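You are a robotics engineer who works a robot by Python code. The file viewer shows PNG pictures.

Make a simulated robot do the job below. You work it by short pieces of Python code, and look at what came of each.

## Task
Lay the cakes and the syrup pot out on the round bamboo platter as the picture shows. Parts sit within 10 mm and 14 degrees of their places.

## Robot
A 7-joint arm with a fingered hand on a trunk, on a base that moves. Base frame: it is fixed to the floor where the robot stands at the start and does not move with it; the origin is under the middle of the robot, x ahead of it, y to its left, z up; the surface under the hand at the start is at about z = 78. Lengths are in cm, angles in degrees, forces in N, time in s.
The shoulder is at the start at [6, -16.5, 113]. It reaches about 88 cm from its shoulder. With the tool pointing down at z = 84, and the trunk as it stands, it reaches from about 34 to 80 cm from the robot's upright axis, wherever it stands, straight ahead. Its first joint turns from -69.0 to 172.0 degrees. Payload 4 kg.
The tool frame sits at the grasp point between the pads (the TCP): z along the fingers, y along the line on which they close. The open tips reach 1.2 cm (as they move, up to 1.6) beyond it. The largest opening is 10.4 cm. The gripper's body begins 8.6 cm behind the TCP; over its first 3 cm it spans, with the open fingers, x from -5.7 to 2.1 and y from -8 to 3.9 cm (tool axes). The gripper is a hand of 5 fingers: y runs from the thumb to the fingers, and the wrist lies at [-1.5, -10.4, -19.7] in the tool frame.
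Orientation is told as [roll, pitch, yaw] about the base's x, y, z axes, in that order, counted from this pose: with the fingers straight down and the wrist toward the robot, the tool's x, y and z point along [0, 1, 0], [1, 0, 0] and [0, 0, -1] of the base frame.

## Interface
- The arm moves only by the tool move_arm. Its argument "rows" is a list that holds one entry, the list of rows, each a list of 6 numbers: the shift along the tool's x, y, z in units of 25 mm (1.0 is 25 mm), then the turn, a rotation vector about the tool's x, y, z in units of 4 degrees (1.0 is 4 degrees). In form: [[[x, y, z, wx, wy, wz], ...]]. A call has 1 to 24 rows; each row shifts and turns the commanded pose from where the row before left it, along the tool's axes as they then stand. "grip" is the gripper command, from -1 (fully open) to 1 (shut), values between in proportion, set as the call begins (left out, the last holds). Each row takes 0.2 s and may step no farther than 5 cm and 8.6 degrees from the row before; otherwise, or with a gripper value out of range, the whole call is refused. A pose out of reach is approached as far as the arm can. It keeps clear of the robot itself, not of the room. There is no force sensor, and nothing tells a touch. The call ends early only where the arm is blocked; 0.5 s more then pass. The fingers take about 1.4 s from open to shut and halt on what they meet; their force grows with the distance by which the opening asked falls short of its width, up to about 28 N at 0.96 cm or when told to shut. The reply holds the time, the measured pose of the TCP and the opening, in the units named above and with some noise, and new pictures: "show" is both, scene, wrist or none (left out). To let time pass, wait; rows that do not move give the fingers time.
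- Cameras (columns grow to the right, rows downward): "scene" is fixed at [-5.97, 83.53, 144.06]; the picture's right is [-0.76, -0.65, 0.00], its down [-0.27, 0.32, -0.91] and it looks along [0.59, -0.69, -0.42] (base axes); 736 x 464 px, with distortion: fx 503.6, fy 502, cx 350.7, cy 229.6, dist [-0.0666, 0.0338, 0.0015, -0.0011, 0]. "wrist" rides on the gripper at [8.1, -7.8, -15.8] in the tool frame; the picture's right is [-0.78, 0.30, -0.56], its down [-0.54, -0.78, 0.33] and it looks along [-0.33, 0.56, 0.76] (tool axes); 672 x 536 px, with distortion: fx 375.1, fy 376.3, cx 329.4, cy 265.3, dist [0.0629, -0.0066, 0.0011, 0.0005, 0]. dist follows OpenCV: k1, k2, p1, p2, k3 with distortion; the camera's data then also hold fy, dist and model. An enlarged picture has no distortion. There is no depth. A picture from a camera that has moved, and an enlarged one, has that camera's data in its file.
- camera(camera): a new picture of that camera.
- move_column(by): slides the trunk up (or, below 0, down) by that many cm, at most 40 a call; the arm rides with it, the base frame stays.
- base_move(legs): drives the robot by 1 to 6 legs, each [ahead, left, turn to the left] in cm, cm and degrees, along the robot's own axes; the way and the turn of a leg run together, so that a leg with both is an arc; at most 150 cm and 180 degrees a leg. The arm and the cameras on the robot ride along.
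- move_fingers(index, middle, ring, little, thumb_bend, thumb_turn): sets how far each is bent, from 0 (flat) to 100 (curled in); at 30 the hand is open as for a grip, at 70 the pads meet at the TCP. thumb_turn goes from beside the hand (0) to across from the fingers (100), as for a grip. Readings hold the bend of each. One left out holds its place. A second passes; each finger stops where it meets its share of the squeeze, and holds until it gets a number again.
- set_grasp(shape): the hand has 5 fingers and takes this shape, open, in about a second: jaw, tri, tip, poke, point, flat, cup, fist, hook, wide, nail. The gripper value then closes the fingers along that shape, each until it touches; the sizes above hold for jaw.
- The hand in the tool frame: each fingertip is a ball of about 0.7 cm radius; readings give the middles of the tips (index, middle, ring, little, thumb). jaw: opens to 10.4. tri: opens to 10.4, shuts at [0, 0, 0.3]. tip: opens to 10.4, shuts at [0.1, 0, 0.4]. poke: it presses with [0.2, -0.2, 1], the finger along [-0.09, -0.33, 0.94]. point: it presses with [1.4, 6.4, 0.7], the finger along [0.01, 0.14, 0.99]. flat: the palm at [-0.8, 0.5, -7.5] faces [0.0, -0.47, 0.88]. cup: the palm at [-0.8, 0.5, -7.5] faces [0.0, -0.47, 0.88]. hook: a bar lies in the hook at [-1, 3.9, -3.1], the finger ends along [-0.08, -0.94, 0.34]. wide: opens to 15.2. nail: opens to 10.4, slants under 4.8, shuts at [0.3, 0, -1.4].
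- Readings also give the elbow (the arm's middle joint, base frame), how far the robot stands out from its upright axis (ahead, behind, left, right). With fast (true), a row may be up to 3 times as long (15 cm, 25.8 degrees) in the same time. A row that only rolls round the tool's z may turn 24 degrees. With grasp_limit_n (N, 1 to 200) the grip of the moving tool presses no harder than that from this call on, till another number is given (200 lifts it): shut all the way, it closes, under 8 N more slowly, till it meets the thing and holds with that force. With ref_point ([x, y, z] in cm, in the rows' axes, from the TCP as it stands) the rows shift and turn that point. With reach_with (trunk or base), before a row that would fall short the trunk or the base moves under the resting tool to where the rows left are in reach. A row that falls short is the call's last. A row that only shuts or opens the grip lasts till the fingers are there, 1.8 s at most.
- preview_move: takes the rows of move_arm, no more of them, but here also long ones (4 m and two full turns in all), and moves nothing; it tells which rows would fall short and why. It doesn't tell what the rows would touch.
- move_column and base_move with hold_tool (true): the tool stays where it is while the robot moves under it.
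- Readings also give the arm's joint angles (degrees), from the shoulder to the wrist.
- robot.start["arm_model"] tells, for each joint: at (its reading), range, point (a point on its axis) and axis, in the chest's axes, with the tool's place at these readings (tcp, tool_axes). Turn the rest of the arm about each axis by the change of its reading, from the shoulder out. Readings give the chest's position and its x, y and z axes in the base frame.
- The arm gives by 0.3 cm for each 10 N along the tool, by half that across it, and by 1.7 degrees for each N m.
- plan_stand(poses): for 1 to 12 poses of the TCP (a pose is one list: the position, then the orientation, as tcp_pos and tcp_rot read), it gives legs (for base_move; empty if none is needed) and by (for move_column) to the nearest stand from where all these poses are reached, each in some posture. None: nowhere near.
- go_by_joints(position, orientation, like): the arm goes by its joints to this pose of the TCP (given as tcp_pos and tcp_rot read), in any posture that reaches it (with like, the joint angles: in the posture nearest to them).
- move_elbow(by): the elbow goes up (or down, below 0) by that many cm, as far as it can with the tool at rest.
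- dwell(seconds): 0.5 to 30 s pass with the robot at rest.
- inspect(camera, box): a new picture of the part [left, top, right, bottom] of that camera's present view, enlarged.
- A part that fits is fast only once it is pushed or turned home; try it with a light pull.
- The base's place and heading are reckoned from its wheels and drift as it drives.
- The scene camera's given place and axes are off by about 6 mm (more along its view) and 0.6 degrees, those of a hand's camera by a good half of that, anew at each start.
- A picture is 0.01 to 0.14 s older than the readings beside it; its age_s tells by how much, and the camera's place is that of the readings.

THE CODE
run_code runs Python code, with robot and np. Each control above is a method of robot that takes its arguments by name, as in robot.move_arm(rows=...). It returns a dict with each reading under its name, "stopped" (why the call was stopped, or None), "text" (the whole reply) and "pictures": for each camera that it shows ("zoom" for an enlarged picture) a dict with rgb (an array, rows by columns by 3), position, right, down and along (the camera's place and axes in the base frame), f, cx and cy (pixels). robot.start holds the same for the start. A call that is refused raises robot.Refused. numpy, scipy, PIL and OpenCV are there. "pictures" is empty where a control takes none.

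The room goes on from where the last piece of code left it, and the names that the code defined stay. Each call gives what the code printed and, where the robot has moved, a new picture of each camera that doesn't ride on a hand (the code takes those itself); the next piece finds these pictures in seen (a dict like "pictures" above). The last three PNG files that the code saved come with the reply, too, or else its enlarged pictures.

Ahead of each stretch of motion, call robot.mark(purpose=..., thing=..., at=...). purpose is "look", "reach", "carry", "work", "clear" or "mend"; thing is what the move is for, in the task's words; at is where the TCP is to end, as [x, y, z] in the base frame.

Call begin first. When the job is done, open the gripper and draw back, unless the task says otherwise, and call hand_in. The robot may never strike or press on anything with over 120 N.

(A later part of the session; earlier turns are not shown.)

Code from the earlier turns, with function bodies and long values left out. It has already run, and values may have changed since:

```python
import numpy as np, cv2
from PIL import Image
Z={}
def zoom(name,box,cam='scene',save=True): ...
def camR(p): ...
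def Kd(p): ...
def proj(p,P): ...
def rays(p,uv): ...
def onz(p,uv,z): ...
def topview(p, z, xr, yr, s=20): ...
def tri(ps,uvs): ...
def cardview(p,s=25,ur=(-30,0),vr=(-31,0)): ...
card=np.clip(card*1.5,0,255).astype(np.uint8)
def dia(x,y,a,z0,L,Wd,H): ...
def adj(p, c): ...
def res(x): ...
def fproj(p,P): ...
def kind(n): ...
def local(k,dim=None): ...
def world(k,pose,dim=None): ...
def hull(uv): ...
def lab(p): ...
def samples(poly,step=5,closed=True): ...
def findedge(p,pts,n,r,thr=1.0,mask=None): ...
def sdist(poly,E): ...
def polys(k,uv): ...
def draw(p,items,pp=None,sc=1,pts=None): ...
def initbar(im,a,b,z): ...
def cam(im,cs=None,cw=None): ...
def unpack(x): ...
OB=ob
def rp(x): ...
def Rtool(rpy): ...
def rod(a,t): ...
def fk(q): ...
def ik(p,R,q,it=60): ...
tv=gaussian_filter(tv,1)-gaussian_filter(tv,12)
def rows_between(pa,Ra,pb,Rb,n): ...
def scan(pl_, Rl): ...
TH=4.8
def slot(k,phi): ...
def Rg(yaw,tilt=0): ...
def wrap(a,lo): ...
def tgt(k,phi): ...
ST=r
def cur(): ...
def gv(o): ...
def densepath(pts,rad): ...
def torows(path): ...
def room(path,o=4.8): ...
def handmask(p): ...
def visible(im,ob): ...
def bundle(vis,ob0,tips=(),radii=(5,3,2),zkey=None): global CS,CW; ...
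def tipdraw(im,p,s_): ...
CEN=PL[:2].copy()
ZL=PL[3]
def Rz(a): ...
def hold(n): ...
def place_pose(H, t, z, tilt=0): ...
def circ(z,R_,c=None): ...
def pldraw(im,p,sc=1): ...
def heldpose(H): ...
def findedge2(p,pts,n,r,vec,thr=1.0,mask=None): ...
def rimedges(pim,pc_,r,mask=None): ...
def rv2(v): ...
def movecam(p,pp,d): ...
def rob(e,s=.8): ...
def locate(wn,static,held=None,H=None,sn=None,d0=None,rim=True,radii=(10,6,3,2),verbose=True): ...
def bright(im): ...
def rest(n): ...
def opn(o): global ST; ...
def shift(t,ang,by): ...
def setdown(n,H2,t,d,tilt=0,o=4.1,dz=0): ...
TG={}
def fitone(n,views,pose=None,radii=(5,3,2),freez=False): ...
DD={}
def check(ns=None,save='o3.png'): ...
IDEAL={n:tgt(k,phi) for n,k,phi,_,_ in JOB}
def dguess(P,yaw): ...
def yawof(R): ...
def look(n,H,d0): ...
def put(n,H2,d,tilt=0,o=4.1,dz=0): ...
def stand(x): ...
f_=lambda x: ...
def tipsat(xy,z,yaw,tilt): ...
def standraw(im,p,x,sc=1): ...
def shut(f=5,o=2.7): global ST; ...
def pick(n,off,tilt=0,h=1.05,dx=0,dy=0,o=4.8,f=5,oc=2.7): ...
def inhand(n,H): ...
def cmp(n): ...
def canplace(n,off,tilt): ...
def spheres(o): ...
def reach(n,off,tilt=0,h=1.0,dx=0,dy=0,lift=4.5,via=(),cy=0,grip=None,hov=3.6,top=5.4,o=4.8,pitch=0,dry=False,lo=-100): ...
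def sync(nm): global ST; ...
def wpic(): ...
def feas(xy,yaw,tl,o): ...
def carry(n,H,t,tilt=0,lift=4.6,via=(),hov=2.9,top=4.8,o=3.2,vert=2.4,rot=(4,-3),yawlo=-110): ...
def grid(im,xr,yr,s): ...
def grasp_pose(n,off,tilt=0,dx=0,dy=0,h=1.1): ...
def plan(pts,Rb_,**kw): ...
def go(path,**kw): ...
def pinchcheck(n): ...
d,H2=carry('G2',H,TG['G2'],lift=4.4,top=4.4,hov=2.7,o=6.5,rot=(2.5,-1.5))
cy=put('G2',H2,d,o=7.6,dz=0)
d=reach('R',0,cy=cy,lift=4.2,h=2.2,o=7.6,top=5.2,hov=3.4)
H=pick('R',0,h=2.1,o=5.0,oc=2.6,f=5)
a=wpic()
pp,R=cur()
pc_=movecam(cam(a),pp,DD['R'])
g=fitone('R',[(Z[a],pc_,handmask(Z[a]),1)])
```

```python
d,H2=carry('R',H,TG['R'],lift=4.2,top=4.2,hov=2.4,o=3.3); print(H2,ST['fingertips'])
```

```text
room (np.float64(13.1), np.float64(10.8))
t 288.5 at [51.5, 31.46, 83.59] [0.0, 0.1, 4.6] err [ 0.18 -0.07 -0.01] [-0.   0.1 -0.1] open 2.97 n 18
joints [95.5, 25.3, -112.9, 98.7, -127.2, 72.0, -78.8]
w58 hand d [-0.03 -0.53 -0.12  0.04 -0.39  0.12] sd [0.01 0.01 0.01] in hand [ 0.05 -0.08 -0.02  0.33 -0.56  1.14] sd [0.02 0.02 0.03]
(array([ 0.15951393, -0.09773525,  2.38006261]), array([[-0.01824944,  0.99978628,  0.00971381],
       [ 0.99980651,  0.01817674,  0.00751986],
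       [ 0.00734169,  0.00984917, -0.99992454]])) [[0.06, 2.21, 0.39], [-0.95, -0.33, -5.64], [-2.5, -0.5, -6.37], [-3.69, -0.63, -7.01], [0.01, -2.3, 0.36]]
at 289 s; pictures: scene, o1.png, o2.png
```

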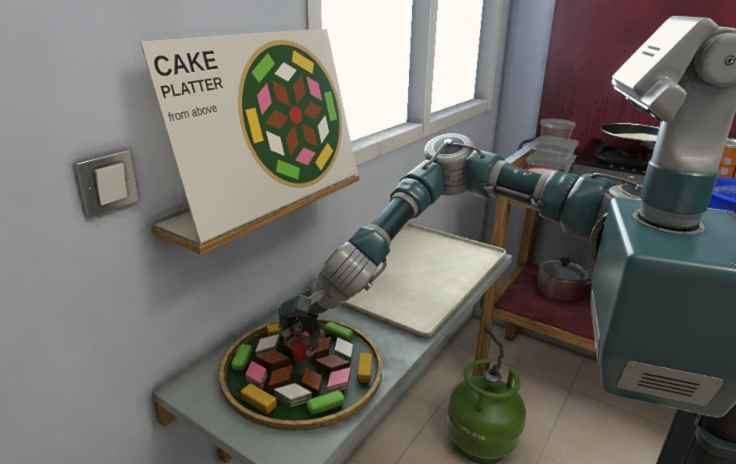

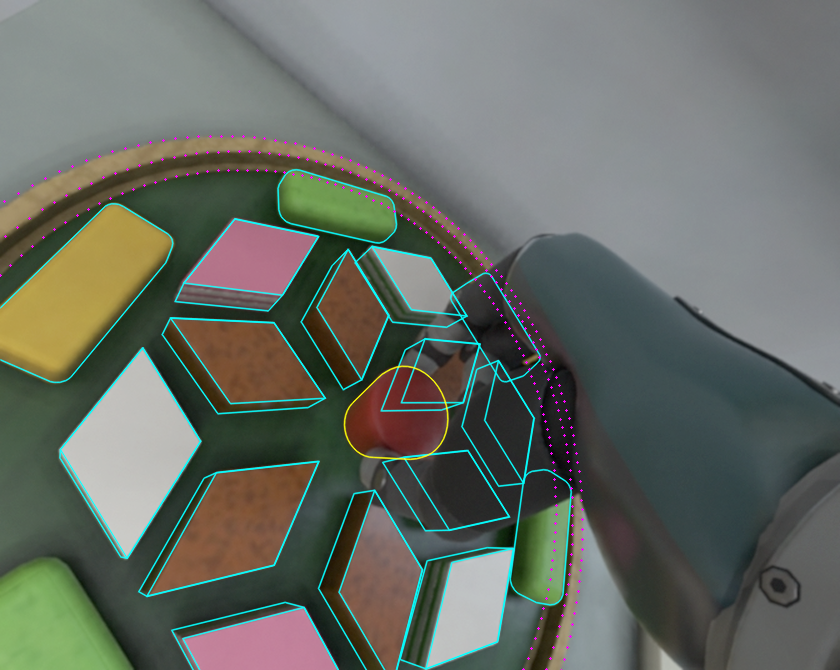

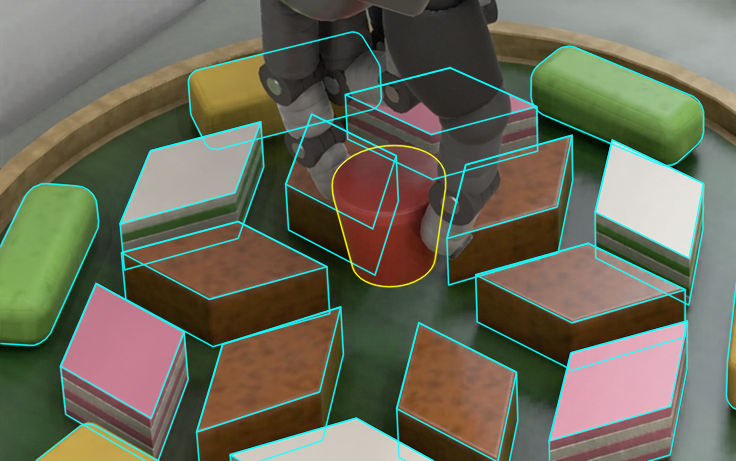

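```python
cy=put('R',H2,d,o=5.0,dz=0)
pp,R=cur(); E=np.array([40.,6.,92.])
path=plan([pp+[0,0,6],E],Rg(-10),rad=[(3,8)],rot=(5,1)); print(room(path,10.4))
pv=robot.preview_move(rows=[torows(path)])['text'].split('\n')[0]; assert pv.startswith('every'),pv
robot.mark(purpose='clear',thing='syrup pot',at=[float(v) for v in E])
go(path); 
ST=robot.move_arm(rows=[[[0.]*6]],grip=-1); print(ST['opening'],ST['tcp_pos'])
check()
a=wpic(); Image.fromarray(bright(Z[a]['rgb'])).save('o1.png')
# top view of the platter, turned to the card's frame, beside the card
zoom('fin',[215,308,390,432],save=False)
tv=topview(cam('fin'),ZL+1.92,(CEN[0]-17,CEN[0]+17),(CEN[1]-17,CEN[1]+17),21.6)
tv=cv2.warpAffine(tv,cv2.getRotationMatrix2D((tv.shape[1]/2,tv.shape[0]/2),-TH,1),tv.shape[1::-1])
cd=cv2.warpAffine(card,np.float32([[1,0,tv.shape[1]/2-393],[0,1,tv.shape[0]/2-406]]),tv.shape[1::-1])
Image.fromarray(np.hstack([bright(tv),cd])).save('o2.png')
```

```text
t 289.8 at [51.49, 31.63, 81.23] [0.3, 0.1, 5.5] err [ 0.09  0.08 -0.02] [ 0.3  0.1 -0.2] open 2.96 n 4
bottom z -0.02 off [0.08 0.09]
open t 291.5 open 5.0 tips [-0.01  3.23  0.4 ] [-0.03 -3.28  0.37] [51.51, 31.63, 81.27] None
(np.float64(10.5), np.float64(10.5))
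Traceback (most recent call last):
  File "code85", line 5, in <module>
    pv=robot.preview_move(rows=[torows(path)])['text'].split('\n')[0]; assert pv.startswith('every'),pv
                                                                              ~~~~~~~~~~~~~^^^^^^^^^
AssertionError: would fall short: row 12 (row 12: joint 4 at its end (1 is at the shoulder); short by 0.7 cm and 0.0 degrees; the last pose is in reach with the trunk moved by 5.0 cm; with reach_with the robot looks for a place from which the rows are in reach)
at 292 s; pictures: scene
```

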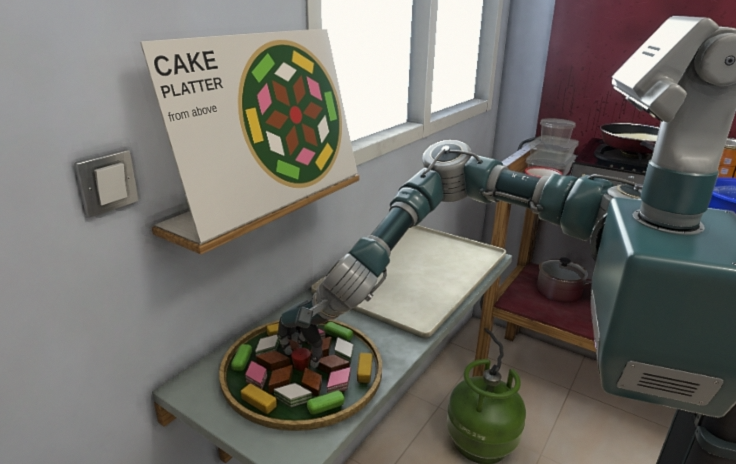

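```python
pp,R=cur(); E=np.array([47.,0.,93.])
p1=plan([pp+[0,0,3.4]],R,vmax=2,acc=1)
p2=plan([pp+[-1,-3,7],E],Rg(-10),rad=[(3,8)],start=p1[-1]); print(room(p1+p2,10.4))
pv=robot.preview_move(rows=[torows(p1+p2[1:])])['text'].split('\n')[0]; assert pv.startswith('every'),pv
robot.mark(purpose='clear',thing='syrup pot',at=[float(v) for v in E])
go(p1); go(plan([pp+[-1,-3,7],E],Rg(-10),rad=[(3,8)]),grip=-1)
check()
zoom('fin',[215,308,390,432],save=False)
tv=topview(cam('fin'),ZL+1.92,(CEN[0]-17,CEN[0]+17),(CEN[1]-17,CEN[1]+17),21.6)
tv=cv2.warpAffine(tv,cv2.getRotationMatrix2D((tv.shape[1]/2,tv.shape[0]/2),-TH,1),tv.shape[1::-1])
cd=cv2.warpAffine(card,np.float32([[1,0,tv.shape[1]/2-393],[0,1,tv.shape[0]/2-406]]),tv.shape[1::-1])
Image.fromarray(np.hstack([bright(tv),cd])).save('o2.png')
# has the platter or the tray moved?
Image.fromarray(np.vstack([bright(Z['room']['rgb']),bright(zoom('room2',[130,180,560,464],save=False)['rgb'])])).save('o1.png')
```

```text
(np.float64(10.5), np.float64(10.2))
t 292.7 at [51.48, 31.54, 84.4] [0.3, 0.1, 5.5] err [-0.03 -0.09 -0.27] [0. 0. 0.] open 5.0 n 4
t 295.1 at [46.82, -0.18, 93.15] [0.0, -0.3, -9.8] err [-0.18 -0.18  0.15] [-0.1 -0.3  0.2] open 9.64 n 11
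P2 from ideal [ 0.26 -0.05  0.31] |0.26|
B4 from ideal [-0.   -0.03 -0.56] |0.03|
W2 from ideal [-0.04  0.15  0.55] |0.15|
B6 from ideal [-0.06  0.02  0.2 ] |0.06|
P3 from ideal [-0.06  0.05 -0.1 ] |0.08|
B2 from ideal [0.11 0.08 2.57] |0.14|
W3 from ideal [ 0.04 -0.19 -0.47] |0.19|
B1 from ideal [-0.25  0.28  0.48] |0.38|
P1 from ideal [ 0.09 -0.16 -1.68] |0.19|
B3 from ideal [-0.19 -0.21 -0.19] |0.28|
W1 from ideal [ 0.13 -0.05 -1.3 ] |0.14|
B5 from ideal [-0.23  0.07  0.46] |0.24|
Y1 from ideal [-0.01  0.05  0.22] |0.06|
Y3 from ideal [-0.25 -0.11  0.96] |0.27|
G1 from ideal [ 0.09 -0.17 -0.62] |0.19|
Y2 from ideal [-0.26  0.    0.61] |0.26|
G3 from ideal [ 0.33 -0.15  1.4 ] |0.36|
G2 from ideal [ 0.01 -0.33  0.58] |0.33|
R from ideal [ 0.14 -0.01  2.22] |0.14|
at 298 s; pictures: scene, o3.png, o2.png, o1.png
```

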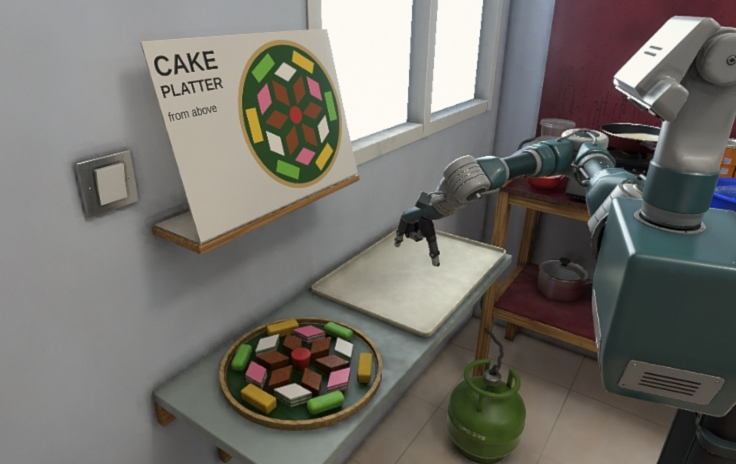

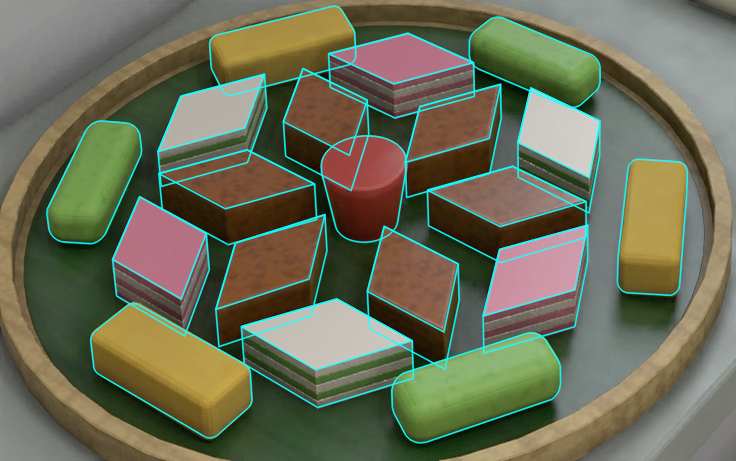

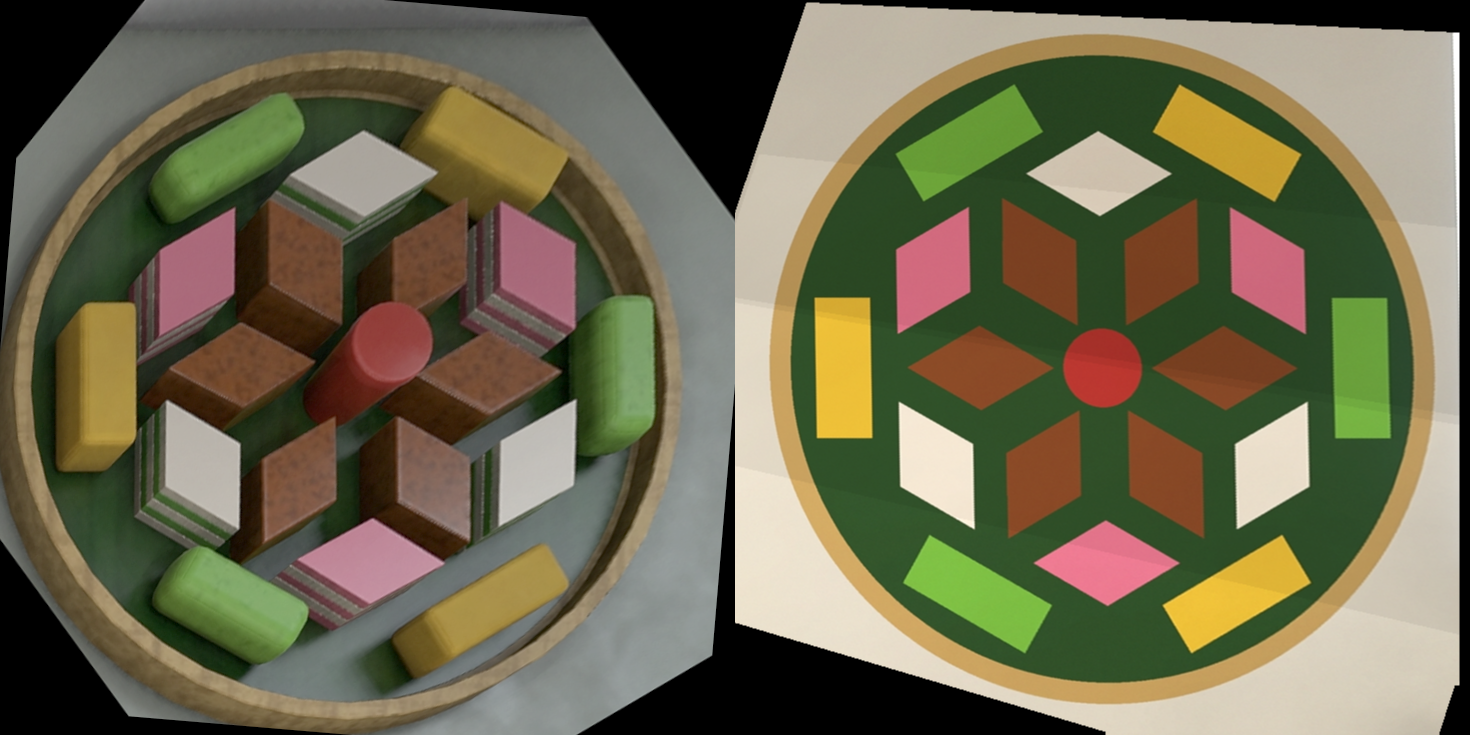

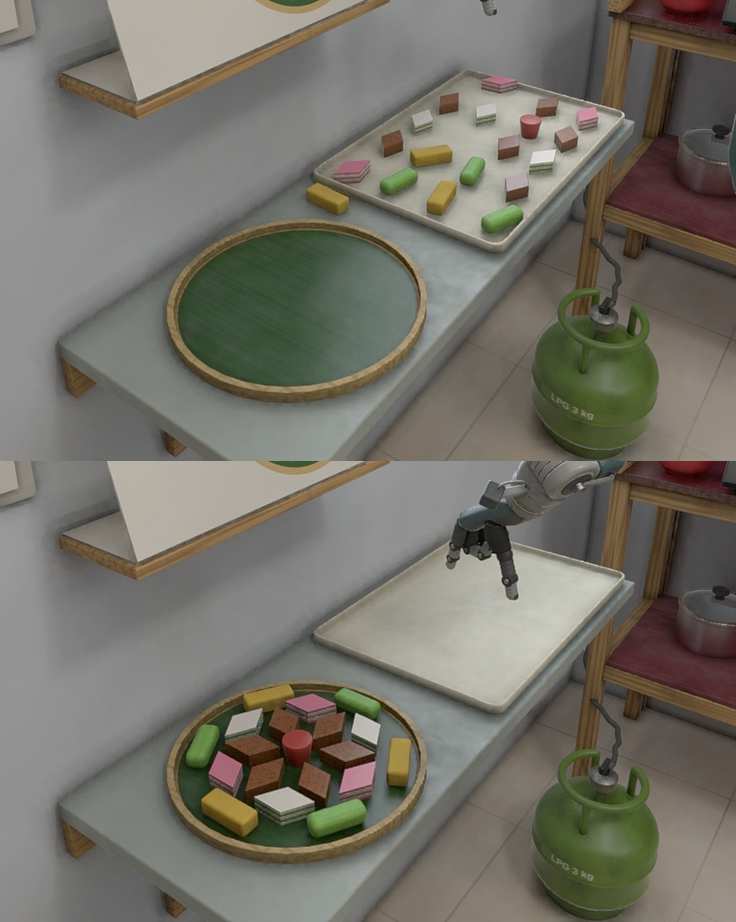

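Request:
hand_in()

```text
Handed in.
```

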